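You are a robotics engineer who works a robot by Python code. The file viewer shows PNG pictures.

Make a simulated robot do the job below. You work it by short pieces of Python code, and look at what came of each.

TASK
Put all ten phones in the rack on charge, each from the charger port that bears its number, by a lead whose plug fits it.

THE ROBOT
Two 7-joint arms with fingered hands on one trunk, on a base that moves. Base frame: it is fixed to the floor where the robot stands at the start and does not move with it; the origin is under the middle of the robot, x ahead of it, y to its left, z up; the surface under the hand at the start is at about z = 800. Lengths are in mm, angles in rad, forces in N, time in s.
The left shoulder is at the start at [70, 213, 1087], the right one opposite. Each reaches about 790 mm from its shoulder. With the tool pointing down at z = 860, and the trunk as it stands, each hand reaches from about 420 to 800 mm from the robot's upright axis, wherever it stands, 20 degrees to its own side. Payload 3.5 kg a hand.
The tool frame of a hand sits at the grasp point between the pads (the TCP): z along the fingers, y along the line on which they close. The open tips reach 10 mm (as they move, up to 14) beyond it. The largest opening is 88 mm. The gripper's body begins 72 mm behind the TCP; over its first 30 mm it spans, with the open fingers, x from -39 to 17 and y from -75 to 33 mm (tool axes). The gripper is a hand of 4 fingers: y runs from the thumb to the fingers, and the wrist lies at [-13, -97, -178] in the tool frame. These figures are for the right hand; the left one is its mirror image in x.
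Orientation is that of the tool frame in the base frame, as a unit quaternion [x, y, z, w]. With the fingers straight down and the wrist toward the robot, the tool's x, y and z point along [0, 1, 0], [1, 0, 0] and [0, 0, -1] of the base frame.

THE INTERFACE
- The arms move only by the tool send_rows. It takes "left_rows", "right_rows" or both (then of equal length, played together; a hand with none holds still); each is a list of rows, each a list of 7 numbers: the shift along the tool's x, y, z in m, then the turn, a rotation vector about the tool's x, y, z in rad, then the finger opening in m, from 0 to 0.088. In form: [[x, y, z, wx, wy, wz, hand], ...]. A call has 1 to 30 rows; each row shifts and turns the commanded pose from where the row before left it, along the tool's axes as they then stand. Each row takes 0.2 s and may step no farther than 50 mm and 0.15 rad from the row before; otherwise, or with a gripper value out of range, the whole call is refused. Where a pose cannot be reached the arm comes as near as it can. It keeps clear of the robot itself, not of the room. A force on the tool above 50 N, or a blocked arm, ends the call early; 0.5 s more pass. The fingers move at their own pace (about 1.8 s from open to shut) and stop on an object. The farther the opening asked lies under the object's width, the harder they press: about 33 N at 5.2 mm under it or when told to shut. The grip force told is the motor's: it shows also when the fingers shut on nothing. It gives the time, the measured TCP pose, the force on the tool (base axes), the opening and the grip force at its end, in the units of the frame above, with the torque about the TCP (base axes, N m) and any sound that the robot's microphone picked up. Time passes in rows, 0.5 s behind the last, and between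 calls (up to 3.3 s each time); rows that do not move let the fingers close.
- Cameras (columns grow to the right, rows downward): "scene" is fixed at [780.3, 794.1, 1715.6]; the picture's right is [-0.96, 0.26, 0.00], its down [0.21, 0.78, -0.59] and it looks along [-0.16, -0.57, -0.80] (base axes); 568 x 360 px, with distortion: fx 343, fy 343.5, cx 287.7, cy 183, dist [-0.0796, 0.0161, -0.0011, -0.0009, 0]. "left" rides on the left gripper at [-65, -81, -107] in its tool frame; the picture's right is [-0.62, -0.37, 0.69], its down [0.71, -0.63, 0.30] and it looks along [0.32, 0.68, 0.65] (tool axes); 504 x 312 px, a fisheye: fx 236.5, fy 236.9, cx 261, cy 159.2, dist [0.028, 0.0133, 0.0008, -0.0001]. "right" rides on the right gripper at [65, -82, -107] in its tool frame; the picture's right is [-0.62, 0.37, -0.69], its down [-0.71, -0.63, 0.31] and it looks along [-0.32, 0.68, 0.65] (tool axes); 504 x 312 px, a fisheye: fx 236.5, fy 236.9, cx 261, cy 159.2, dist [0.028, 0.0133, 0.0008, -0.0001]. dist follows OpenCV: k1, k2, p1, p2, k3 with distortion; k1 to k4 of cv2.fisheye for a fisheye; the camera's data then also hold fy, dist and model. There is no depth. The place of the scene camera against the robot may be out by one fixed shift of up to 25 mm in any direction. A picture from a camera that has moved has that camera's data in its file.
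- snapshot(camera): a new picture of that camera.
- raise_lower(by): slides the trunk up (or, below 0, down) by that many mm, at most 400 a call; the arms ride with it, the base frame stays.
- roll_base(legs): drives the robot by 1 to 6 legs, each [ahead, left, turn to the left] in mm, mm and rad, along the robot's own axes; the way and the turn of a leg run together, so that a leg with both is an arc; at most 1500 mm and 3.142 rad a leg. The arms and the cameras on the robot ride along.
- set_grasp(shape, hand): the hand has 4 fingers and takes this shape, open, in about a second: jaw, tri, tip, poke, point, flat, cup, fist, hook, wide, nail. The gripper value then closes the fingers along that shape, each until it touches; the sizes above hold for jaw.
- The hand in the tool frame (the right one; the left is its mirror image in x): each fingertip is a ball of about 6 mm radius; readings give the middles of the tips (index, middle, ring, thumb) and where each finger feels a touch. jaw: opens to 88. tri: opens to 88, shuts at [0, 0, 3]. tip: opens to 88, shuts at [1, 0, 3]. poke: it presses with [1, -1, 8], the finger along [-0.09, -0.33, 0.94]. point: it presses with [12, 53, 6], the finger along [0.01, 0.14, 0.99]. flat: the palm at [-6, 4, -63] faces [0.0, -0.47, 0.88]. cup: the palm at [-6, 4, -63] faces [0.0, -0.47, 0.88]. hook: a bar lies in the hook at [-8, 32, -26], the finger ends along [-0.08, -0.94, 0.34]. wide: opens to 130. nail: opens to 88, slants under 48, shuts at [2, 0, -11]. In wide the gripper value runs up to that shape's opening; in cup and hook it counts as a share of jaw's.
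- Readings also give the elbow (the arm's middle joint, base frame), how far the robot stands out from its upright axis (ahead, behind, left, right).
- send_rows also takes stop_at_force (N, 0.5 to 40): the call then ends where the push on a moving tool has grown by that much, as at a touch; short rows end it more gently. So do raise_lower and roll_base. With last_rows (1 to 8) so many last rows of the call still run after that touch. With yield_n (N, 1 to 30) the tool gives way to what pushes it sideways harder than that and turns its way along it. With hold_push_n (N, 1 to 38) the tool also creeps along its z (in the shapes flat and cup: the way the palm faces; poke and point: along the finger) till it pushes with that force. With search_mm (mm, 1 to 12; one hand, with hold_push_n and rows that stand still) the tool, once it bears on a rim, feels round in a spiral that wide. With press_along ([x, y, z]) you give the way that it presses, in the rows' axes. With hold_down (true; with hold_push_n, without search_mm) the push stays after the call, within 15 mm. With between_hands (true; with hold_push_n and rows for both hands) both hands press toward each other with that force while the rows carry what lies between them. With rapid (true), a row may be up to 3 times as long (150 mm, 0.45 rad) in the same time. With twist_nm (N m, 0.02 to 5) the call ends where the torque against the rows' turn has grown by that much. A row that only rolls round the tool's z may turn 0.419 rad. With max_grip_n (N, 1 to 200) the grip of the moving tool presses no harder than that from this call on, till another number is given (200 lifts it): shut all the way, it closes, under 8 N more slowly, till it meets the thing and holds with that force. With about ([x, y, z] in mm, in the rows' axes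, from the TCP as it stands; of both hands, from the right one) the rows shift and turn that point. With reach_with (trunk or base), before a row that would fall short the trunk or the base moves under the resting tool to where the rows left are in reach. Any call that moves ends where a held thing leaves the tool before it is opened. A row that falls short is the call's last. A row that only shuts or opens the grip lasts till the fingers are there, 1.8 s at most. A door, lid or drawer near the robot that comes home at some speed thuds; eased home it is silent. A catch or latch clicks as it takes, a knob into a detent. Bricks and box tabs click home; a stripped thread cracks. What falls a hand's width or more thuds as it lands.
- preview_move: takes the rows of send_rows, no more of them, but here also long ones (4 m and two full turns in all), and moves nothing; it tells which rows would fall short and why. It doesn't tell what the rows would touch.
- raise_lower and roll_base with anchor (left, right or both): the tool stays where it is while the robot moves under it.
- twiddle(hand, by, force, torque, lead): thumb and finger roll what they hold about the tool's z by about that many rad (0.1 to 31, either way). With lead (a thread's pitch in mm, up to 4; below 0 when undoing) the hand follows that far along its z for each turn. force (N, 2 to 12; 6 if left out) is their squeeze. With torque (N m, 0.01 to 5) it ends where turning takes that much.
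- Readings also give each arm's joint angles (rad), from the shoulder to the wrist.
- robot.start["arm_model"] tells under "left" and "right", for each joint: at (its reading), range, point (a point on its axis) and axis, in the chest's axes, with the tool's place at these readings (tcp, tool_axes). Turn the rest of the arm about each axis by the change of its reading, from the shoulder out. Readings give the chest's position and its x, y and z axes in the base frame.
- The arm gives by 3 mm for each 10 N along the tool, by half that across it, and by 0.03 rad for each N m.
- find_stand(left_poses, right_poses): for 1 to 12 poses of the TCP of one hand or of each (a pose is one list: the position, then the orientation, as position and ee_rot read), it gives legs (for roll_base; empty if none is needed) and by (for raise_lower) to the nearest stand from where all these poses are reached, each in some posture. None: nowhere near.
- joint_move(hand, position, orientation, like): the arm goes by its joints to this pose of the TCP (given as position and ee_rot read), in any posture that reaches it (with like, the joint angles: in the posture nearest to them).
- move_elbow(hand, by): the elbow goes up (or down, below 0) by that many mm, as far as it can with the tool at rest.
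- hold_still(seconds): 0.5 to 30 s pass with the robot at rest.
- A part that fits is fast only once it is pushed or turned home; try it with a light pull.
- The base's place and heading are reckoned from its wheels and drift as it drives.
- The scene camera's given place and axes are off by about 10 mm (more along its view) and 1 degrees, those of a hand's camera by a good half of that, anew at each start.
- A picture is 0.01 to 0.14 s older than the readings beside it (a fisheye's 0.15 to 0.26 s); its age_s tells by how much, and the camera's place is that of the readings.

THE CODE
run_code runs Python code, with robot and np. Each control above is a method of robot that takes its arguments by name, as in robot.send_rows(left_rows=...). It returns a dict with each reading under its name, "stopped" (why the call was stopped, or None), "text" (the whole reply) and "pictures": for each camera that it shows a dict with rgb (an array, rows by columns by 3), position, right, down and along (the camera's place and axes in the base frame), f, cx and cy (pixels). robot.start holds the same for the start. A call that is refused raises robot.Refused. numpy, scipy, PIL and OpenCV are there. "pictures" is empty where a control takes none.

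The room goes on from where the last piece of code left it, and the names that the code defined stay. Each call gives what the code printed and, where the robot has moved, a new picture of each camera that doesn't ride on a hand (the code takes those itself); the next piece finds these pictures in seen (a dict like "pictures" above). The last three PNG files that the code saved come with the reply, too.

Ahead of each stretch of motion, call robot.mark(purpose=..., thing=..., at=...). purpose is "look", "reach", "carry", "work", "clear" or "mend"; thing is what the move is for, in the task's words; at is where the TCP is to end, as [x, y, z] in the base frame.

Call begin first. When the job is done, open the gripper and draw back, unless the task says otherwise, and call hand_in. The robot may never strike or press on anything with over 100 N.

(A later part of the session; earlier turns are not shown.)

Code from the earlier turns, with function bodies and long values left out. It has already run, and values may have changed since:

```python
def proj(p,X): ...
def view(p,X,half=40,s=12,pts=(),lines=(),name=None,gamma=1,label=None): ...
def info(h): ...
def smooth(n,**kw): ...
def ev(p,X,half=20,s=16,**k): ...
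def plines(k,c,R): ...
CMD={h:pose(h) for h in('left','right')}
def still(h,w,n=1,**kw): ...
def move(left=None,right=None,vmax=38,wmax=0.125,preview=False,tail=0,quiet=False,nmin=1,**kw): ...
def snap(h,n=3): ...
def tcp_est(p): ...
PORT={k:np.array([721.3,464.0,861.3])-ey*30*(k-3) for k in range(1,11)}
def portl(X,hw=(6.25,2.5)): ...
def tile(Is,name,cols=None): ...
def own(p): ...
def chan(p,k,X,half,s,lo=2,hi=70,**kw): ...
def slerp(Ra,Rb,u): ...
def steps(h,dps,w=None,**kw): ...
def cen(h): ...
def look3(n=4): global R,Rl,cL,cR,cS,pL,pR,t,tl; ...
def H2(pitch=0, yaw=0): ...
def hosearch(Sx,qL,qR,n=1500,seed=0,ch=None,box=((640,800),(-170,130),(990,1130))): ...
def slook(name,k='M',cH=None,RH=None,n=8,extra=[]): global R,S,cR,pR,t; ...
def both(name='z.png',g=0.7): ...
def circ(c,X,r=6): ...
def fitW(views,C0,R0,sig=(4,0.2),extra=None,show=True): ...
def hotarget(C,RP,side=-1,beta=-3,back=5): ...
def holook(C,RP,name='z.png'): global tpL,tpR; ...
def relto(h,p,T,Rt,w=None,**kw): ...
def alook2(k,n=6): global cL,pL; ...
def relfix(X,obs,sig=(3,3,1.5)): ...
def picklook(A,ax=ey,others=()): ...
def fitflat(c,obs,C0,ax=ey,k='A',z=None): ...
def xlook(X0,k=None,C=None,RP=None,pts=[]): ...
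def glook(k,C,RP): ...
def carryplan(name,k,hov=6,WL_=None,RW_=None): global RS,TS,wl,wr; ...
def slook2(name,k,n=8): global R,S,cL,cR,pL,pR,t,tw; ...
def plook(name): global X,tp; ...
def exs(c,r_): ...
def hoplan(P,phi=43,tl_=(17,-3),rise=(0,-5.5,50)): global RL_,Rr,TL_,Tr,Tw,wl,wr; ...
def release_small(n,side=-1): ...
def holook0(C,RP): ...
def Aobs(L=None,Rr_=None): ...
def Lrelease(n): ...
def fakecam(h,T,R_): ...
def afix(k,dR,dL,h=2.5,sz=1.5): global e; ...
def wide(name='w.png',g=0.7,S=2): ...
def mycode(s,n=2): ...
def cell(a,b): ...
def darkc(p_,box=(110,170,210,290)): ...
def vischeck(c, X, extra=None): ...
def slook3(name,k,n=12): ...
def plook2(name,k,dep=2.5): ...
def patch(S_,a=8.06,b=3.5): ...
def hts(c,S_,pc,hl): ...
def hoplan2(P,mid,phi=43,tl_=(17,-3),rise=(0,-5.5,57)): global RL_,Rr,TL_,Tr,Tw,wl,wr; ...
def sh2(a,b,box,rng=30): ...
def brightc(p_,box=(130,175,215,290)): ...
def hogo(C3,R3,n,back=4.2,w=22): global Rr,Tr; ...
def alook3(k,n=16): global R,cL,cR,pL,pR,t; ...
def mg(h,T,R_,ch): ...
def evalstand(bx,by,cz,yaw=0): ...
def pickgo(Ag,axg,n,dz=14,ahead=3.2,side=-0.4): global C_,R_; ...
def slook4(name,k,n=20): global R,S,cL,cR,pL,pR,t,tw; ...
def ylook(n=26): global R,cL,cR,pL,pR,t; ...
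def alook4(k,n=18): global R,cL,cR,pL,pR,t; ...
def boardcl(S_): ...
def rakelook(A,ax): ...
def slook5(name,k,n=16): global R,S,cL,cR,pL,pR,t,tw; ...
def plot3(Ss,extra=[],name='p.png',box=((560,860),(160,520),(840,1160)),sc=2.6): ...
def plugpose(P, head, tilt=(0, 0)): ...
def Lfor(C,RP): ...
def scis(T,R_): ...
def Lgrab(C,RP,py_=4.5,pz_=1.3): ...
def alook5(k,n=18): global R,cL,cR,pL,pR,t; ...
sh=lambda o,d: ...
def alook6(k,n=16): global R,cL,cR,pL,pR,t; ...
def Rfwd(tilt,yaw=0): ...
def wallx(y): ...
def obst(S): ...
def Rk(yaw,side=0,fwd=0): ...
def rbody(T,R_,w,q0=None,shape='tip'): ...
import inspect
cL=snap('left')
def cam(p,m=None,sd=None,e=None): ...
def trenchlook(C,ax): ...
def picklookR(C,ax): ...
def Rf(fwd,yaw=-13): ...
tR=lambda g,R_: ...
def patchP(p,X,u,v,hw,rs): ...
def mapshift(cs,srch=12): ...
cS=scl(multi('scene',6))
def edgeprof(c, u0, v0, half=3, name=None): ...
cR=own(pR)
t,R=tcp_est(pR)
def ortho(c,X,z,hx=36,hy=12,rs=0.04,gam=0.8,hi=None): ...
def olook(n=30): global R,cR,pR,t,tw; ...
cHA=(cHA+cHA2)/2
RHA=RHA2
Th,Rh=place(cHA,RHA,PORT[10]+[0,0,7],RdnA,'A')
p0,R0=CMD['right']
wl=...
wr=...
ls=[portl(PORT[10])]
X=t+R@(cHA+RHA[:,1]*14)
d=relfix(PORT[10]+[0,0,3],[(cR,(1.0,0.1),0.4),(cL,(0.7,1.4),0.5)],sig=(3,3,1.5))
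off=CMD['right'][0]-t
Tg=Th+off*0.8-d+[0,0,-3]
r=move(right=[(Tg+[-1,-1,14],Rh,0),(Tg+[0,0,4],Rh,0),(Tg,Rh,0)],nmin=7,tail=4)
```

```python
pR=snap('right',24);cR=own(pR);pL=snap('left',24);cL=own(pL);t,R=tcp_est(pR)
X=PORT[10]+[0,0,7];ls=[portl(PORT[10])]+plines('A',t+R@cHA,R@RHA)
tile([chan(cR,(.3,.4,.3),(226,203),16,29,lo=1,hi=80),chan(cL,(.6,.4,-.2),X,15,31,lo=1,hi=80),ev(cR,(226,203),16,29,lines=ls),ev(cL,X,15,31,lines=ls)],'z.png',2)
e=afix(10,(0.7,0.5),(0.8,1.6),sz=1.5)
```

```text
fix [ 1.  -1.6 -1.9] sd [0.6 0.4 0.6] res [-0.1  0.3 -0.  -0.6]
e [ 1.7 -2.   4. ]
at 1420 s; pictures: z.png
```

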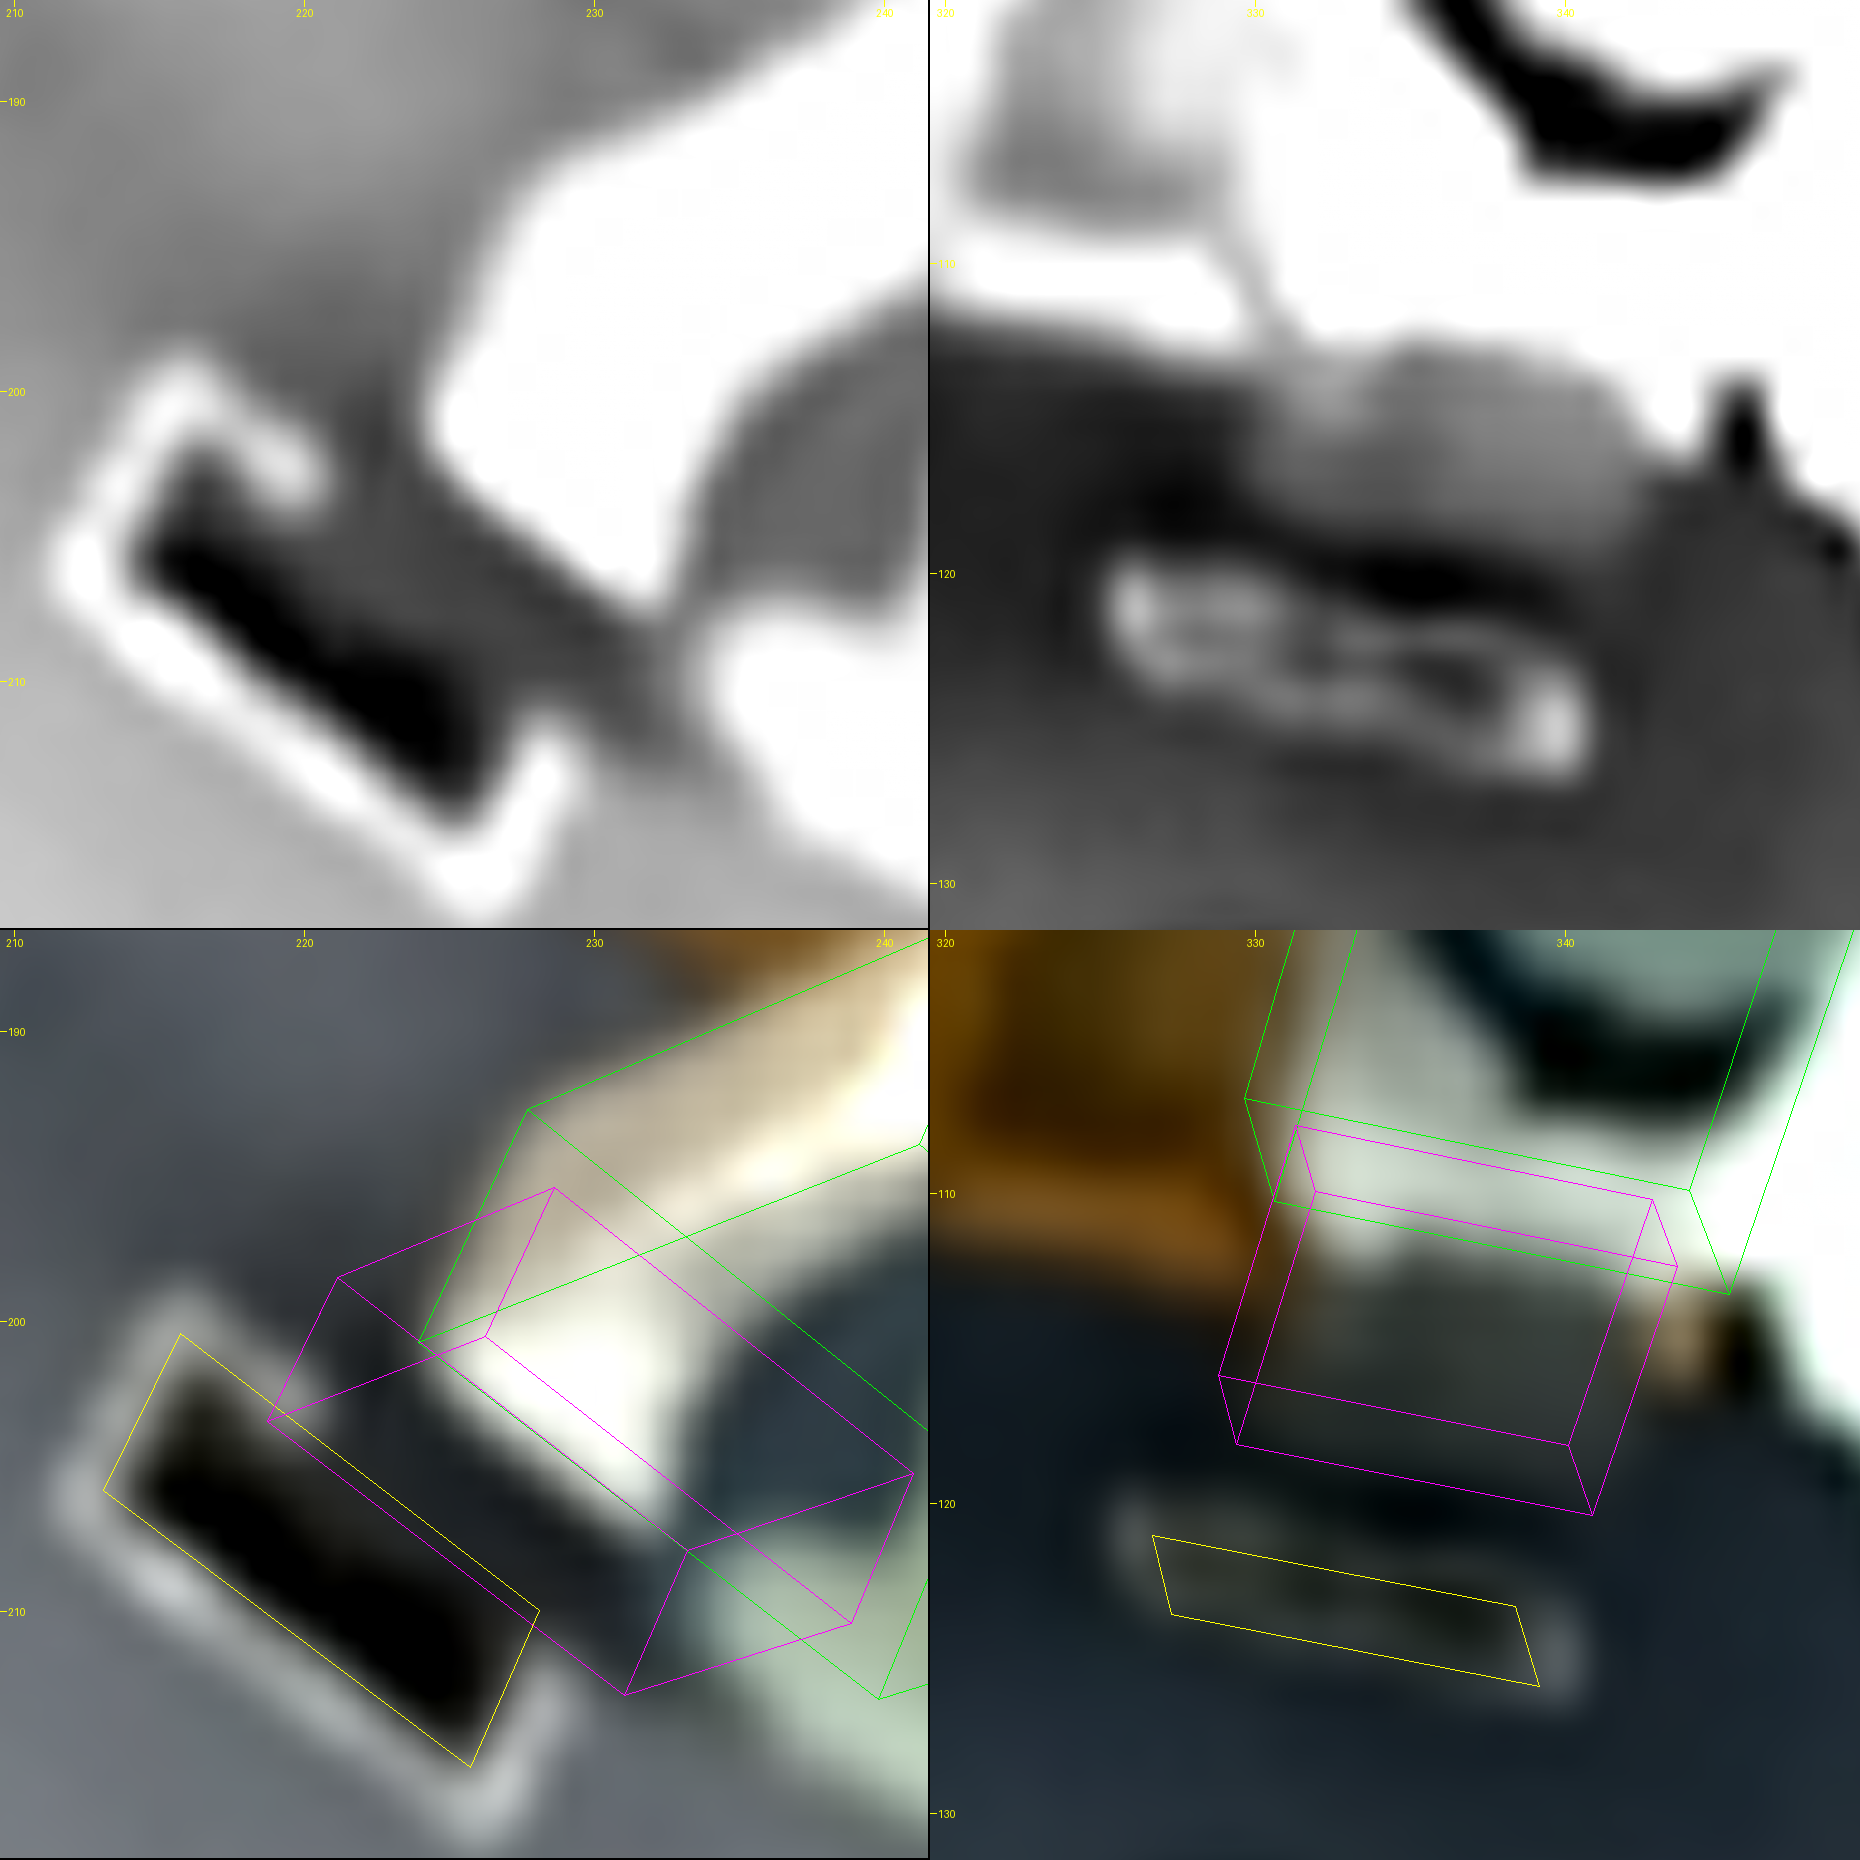

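```python
e=afix(10,(0.85,0.65),(0.7,0.9),sz=1.5)
robot.mark(purpose='work',thing='large plug into charger port 10',at=(Th-[0,0,16]).round().tolist())
r=steps('right',[[-e[0]/2,-e[1]/2,-(e[2]-2.0)/2]]*2+[[0,0,0]]*4,0)
def alook7(k,n=22):
    global pR,cR,pL,cL,t,R
    pR=snap('right',n);cR=own(pR);pL=snap('left',n);cL=own(pL);t,R=tcp_est(pR)
    X=PORT[k]+[0,0,7];ls=[portl(PORT[k])]+plines('A',t+R@cHA,R@RHA)
    print('tip-port',(t+R@(cHA+RHA[:,1]*18.5)-PORT[k]).round(1),'port px',proj(cR,PORT[k]).round(1),proj(cL,PORT[k]).round(1))
    tile([chan(cR,(.3,.4,.3),(228,203),16,29,lo=1,hi=80),chan(cL,(.6,.4,-.2),X,15,31,lo=1,hi=85),ev(cR,(228,203),16,29,lines=ls),ev(cL,X,15,31,lines=ls)],'z.png',2)
alook7(10)
```

```text
fix [ 0.4 -1.2 -0.9] sd [0.6 0.4 0.6] res [-0.3  0.   0.3 -0.3]
e [ 1.2 -1.6  5. ]
t 1421.0 stopped=None
 right p=[718.6, 261.7, 891.4] F=[0.15, -0.21, -0.04] w=0.2 g=6.7 q=[2.12 0.19 0.48 1.7  0.51 0.25 0.01]
   touch [[-0.3, 4.5, 3.4], None, None, [-0.2, -2.5, 3.1]]
  tips [[0.9, 8.2, 3.9], [1.1, -8.1, 2.2]] mid [718.9 262.8 888.4] touch [[-0.3, 4.5, 3.4], None, None, [-0.2, -2.5, 3.1]]
tip-port [0.2 1.9 2.4] port px [226.1 208.1] [333.  123.4]
at 1421 s; pictures: scene, z.png
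```

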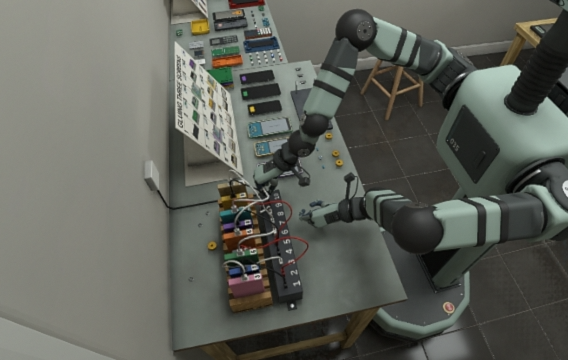

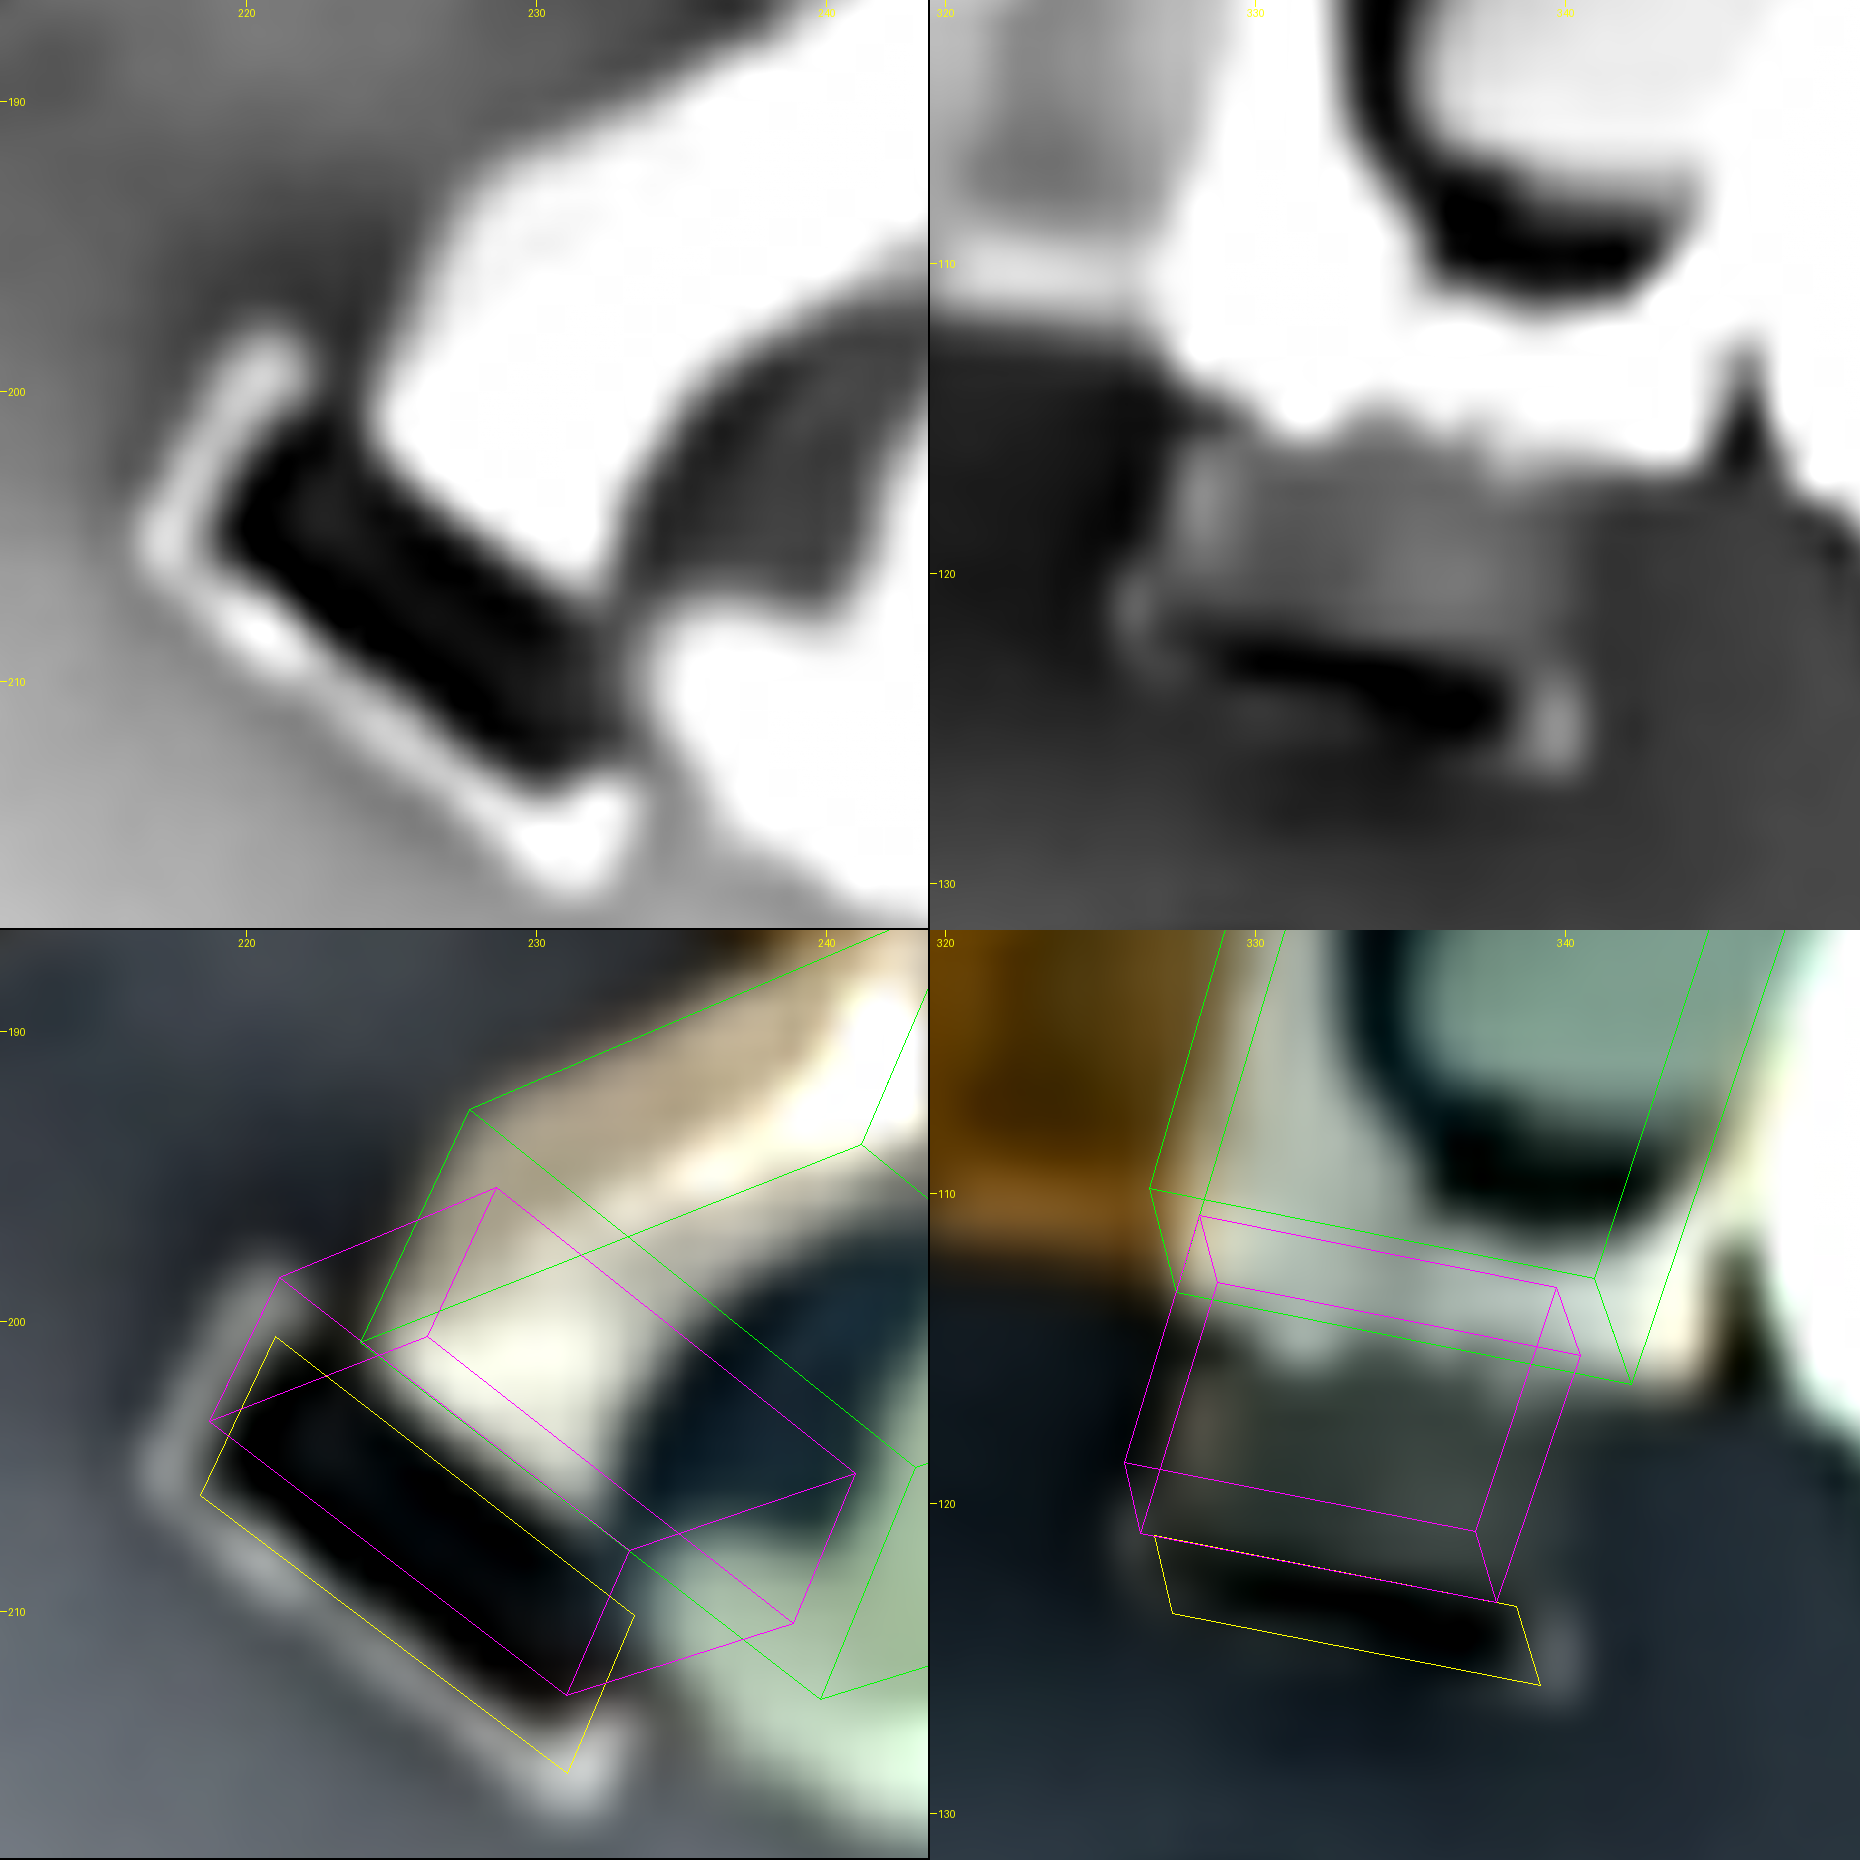

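```python
e=afix(10,(1.1,0.75),(1.0,0.7),sz=1.5)
r=steps('right',[[-e[0]*.7,-e[1]*.7,-0.8]]+[[0,0,-1.4]]*6,0,stop_at_force=2.5,max_grip_n=7);print(r.get('heard'));r=still('right',0,2);print(r.get('heard'),r['right_contact_force']);info('right');alook7(10,14)
```

```text
fix [ 0.4 -1.4 -0.6] sd [0.6 0.4 0.6] res [-0.1  0.1  0.1 -0.3]
e [0.6 0.6 1.8]
t 1422.6 stopped=stopped in row 5 (right hand): the force on the tool changed by as much as was asked; the commanded pose now lies on the row's line, as far along as the tool got
 right p=[719.2, 260.8, 889.2] F=[0.6, 0.3, -0.3] w=0.2 g=7.4 q=[2.11 0.19 0.47 1.7  0.5  0.25 0.01]
   touch [[-0.4, 5.0, 4.3], None, None, [-0.3, -2.9, 3.1]]
  tips [[0.9, 8.2, 3.9], [1.1, -8.1, 2.2]] mid [719.5 261.9 886.2] touch [[-0.4, 5.0, 4.3], None, None, [-0.3, -2.9, 3.1]]
None
None [0.4, 0.1, -0.2]
  tips [[0.9, 8.2, 3.9], [1.1, -8.1, 2.2]] mid [719.5 262.  886.2] touch [[-0.5, 5.2, 4.0], None, None, [-0.4, -3.5, 2.1]]
tip-port [-0.1  1.3 -0.4] port px [227.8 206.6] [332.9 123.4]
at 1423 s; pictures: scene, z.png
```

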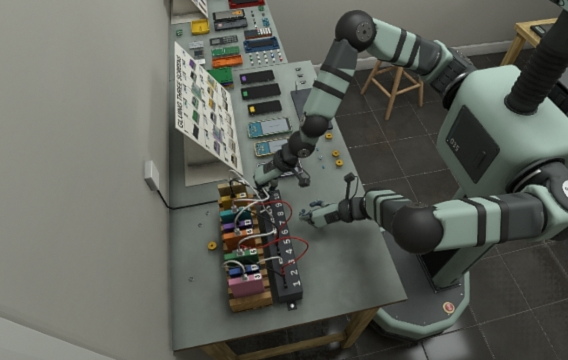

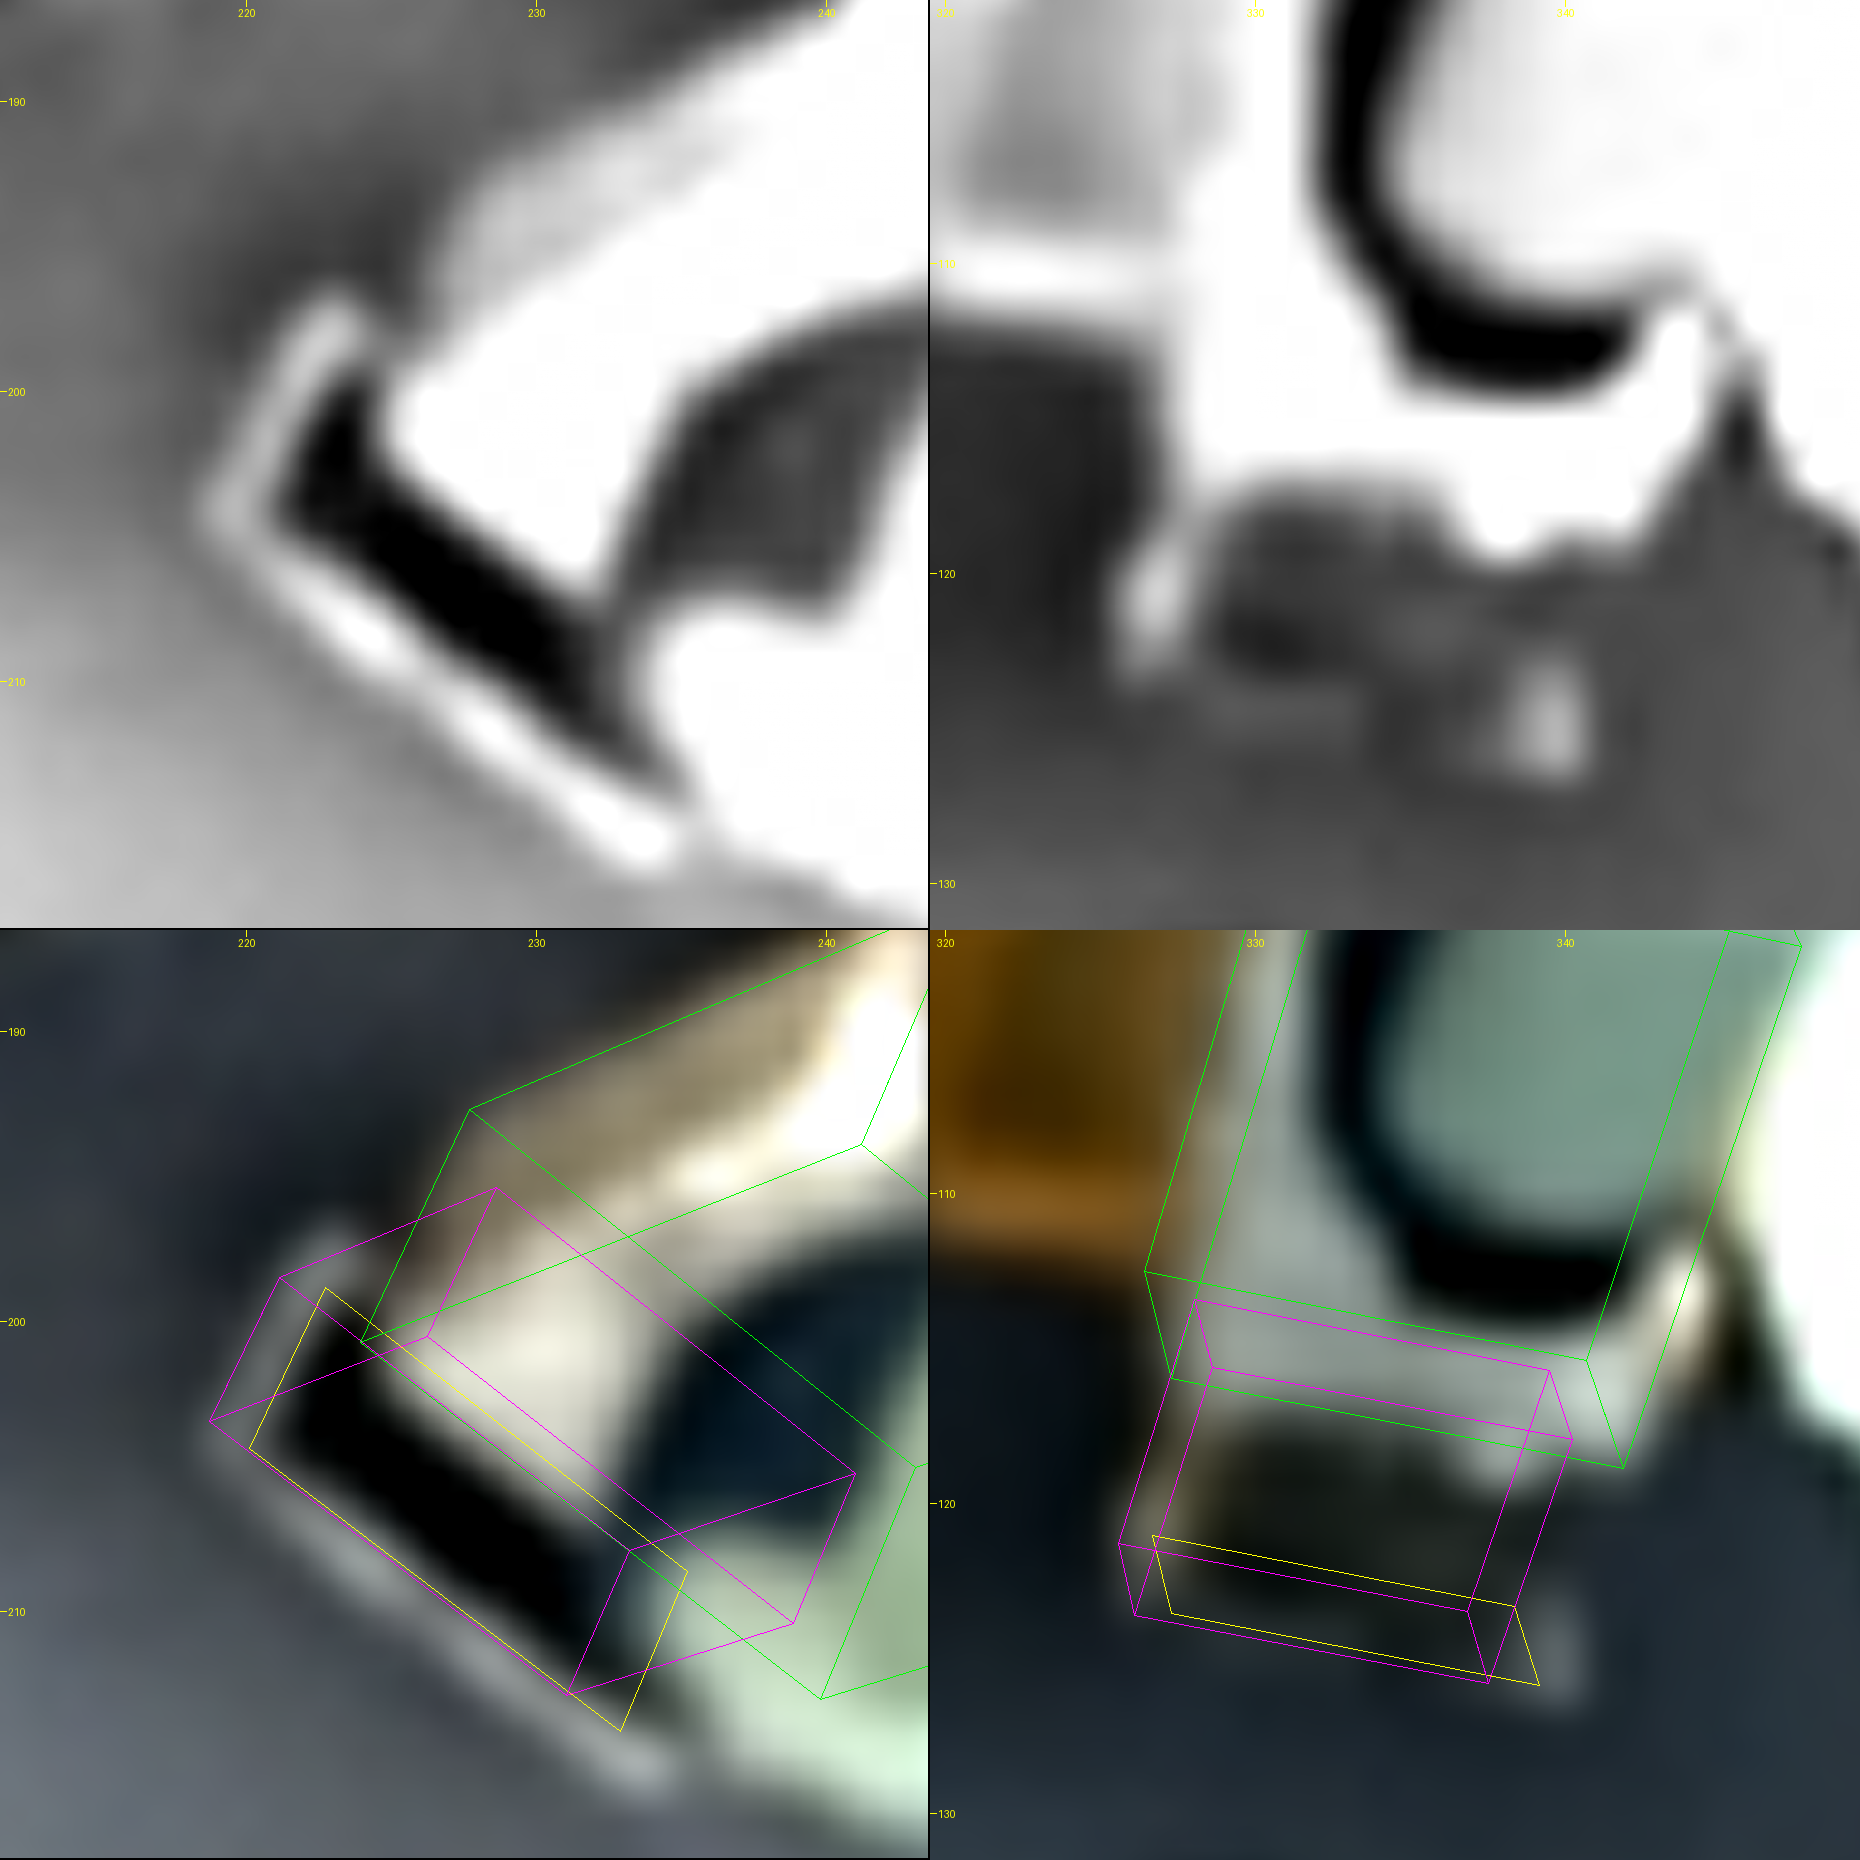

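```python
r=steps('right',[[0,-0.1,-1.5],[0,0,-1.5],[0,0,-1.5],[0,0,-1.5]]+[[0,0,0]]*3,0,max_grip_n=8.5);print(r.get('heard'));alook6(10,14);print(CMD['right'][0],t)
```

```text
t 1424.6 stopped=None
 right p=[720.1, 262.4, 887.5] F=[-0.14, 0.19, 6.41] w=0.2 g=8.6 q=[2.1  0.19 0.47 1.69 0.5  0.26 0.01]
   touch [[1.7, 3.9, 4.1], None, None, [1.4, -3.6, 3.4]]
  tips [[3.4, 7.0, 3.9], [0.2, -7.2, 2.9]] mid [720.4 264.3 884.2] touch [[1.7, 3.9, 4.1], None, None, [1.4, -3.6, 3.4]]
None
[719.2 260.7 883.2] [720.03 262.15 887.26]
at 1425 s; pictures: scene, z.png
```

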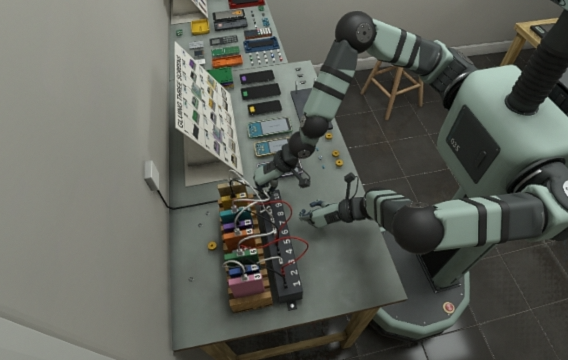

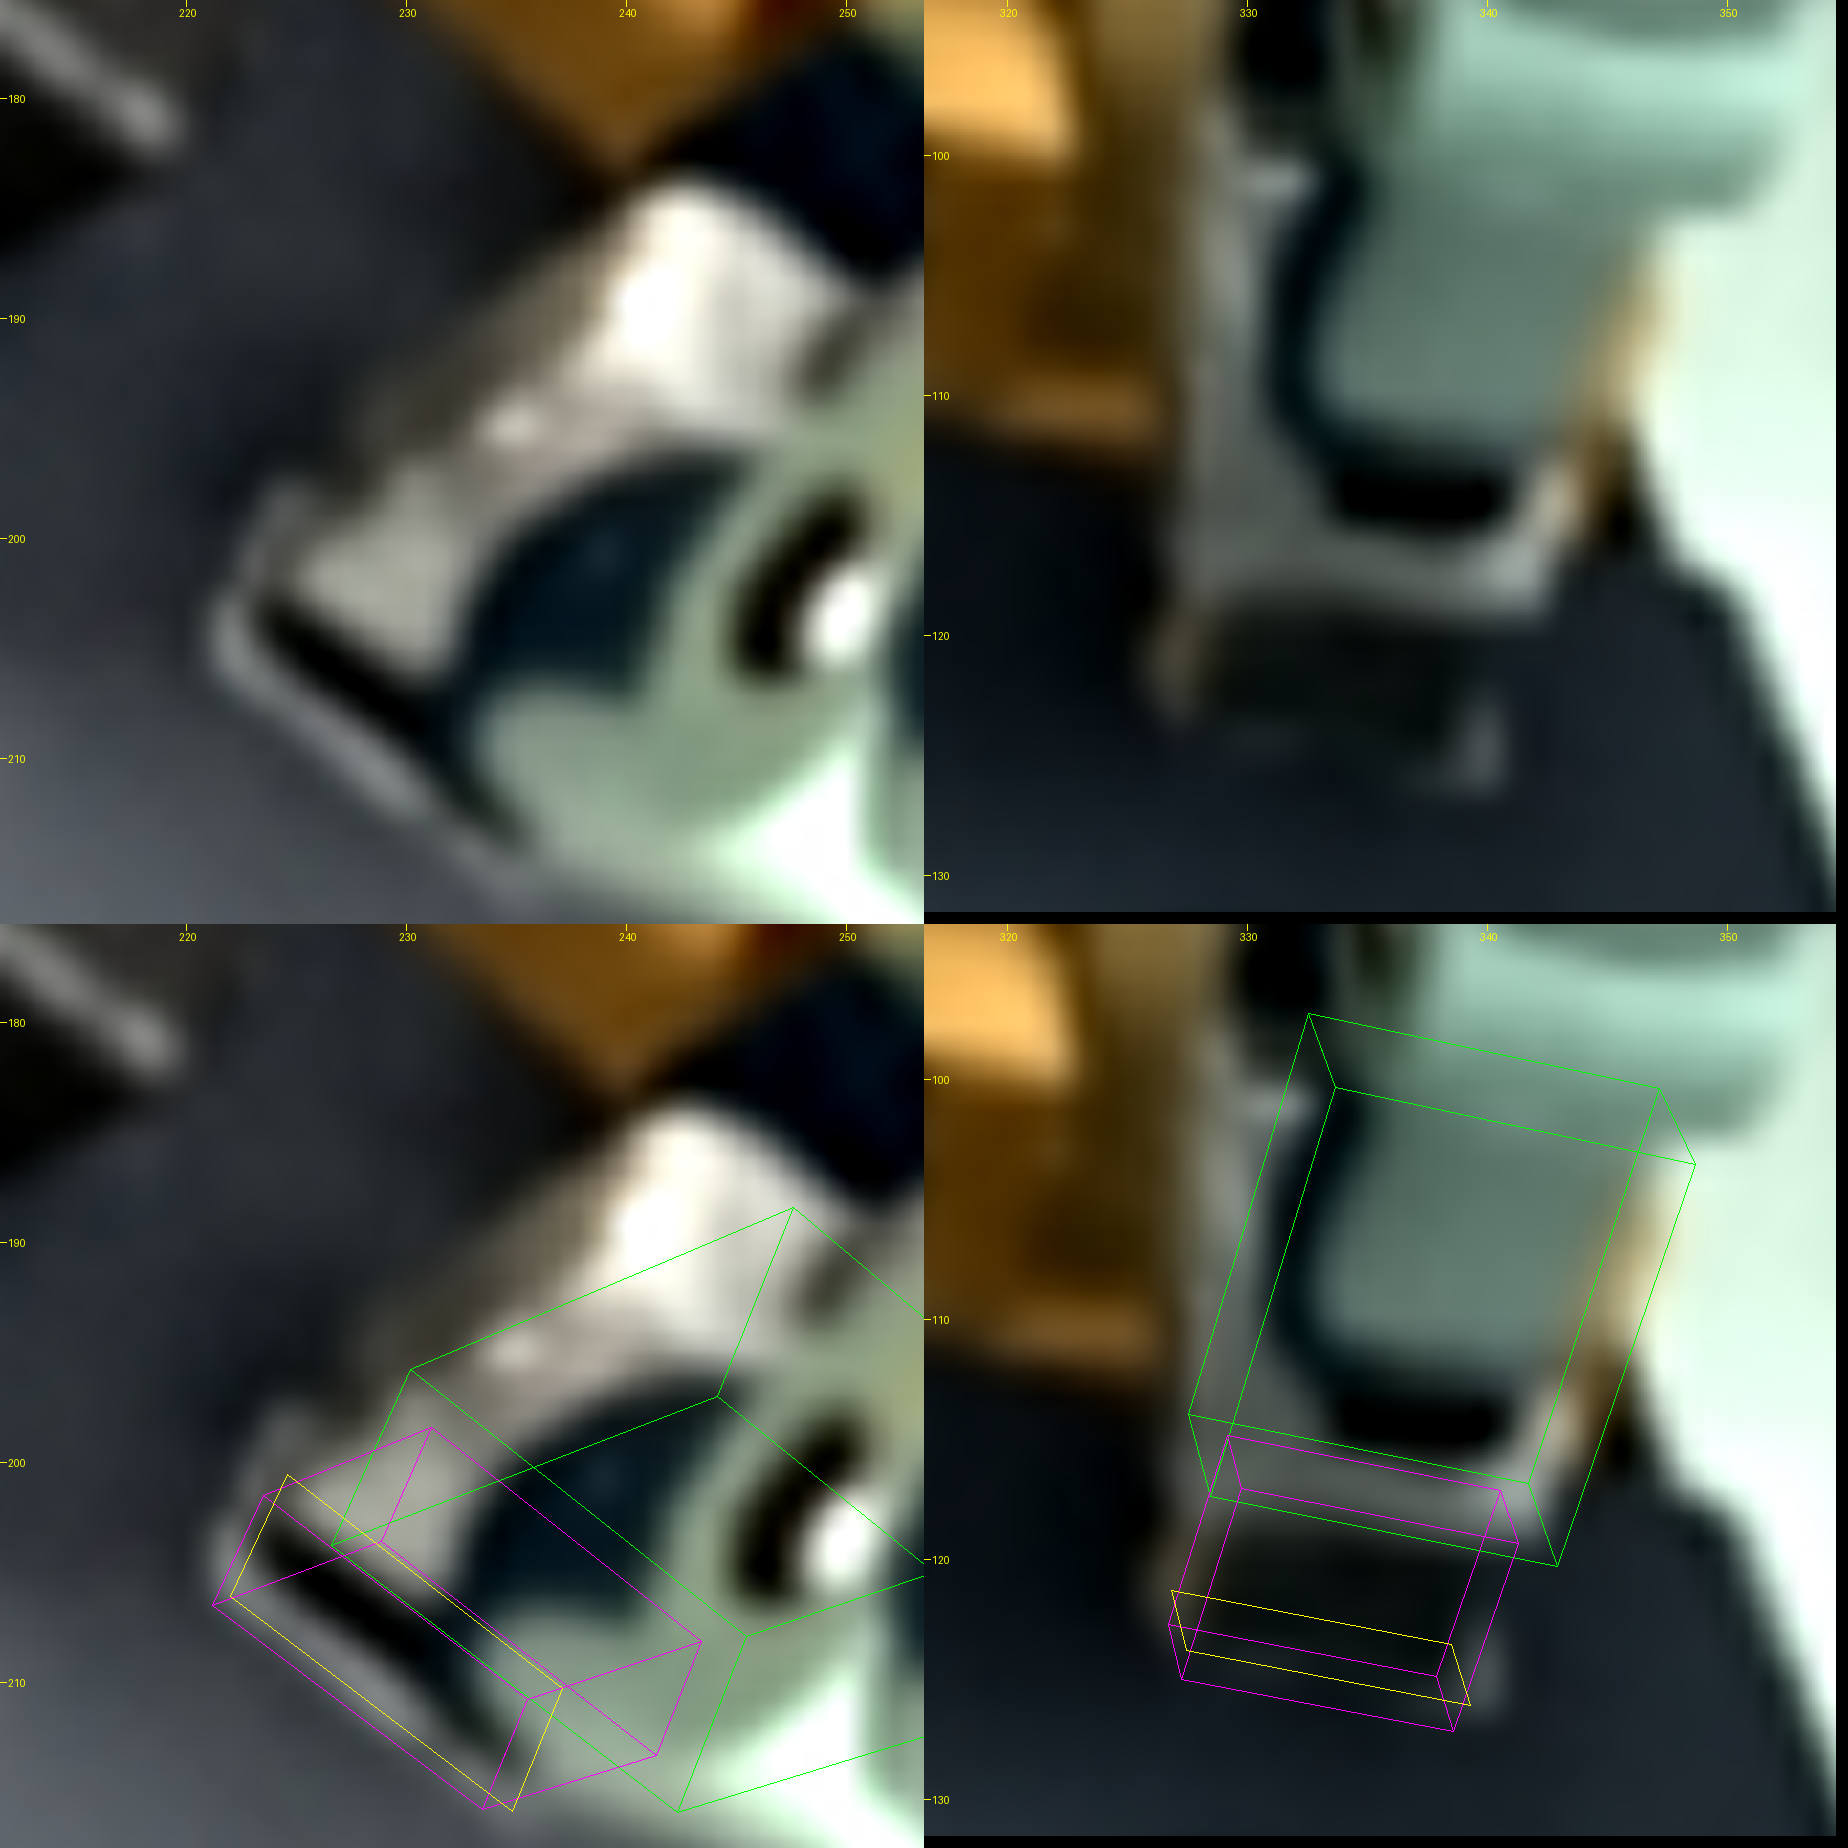

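```python
r=steps('right',[[-0.3,-1.2,0.8],[-0.3,-1.2,0.4],[-0.2,-1.0,0]]+[[0,0,0]]*4,0,max_grip_n=8.5);print(r.get('heard'));alook6(10,14);print(CMD['right'][0],t)
```

```text
t 1426.1 stopped=None
 right p=[719.6, 259.4, 886.7] F=[0.49, 0.54, 5.11] w=0.2 g=8.4 q=[2.11 0.2  0.47 1.7  0.5  0.26 0.  ]
   touch [[2.3, 4.0, 3.9], None, None, [0.7, -2.8, 2.8]]
  tips [[3.0, 7.0, 5.1], [0.6, -7.7, 3.3]] mid [719.7 261.4 882.6] touch [[2.3, 4.0, 3.9], None, None, [0.7, -2.8, 2.8]]
None
[718.4 257.3 884.4] [719.66 258.97 886.56]
at 1426 s; pictures: scene, z.png
```

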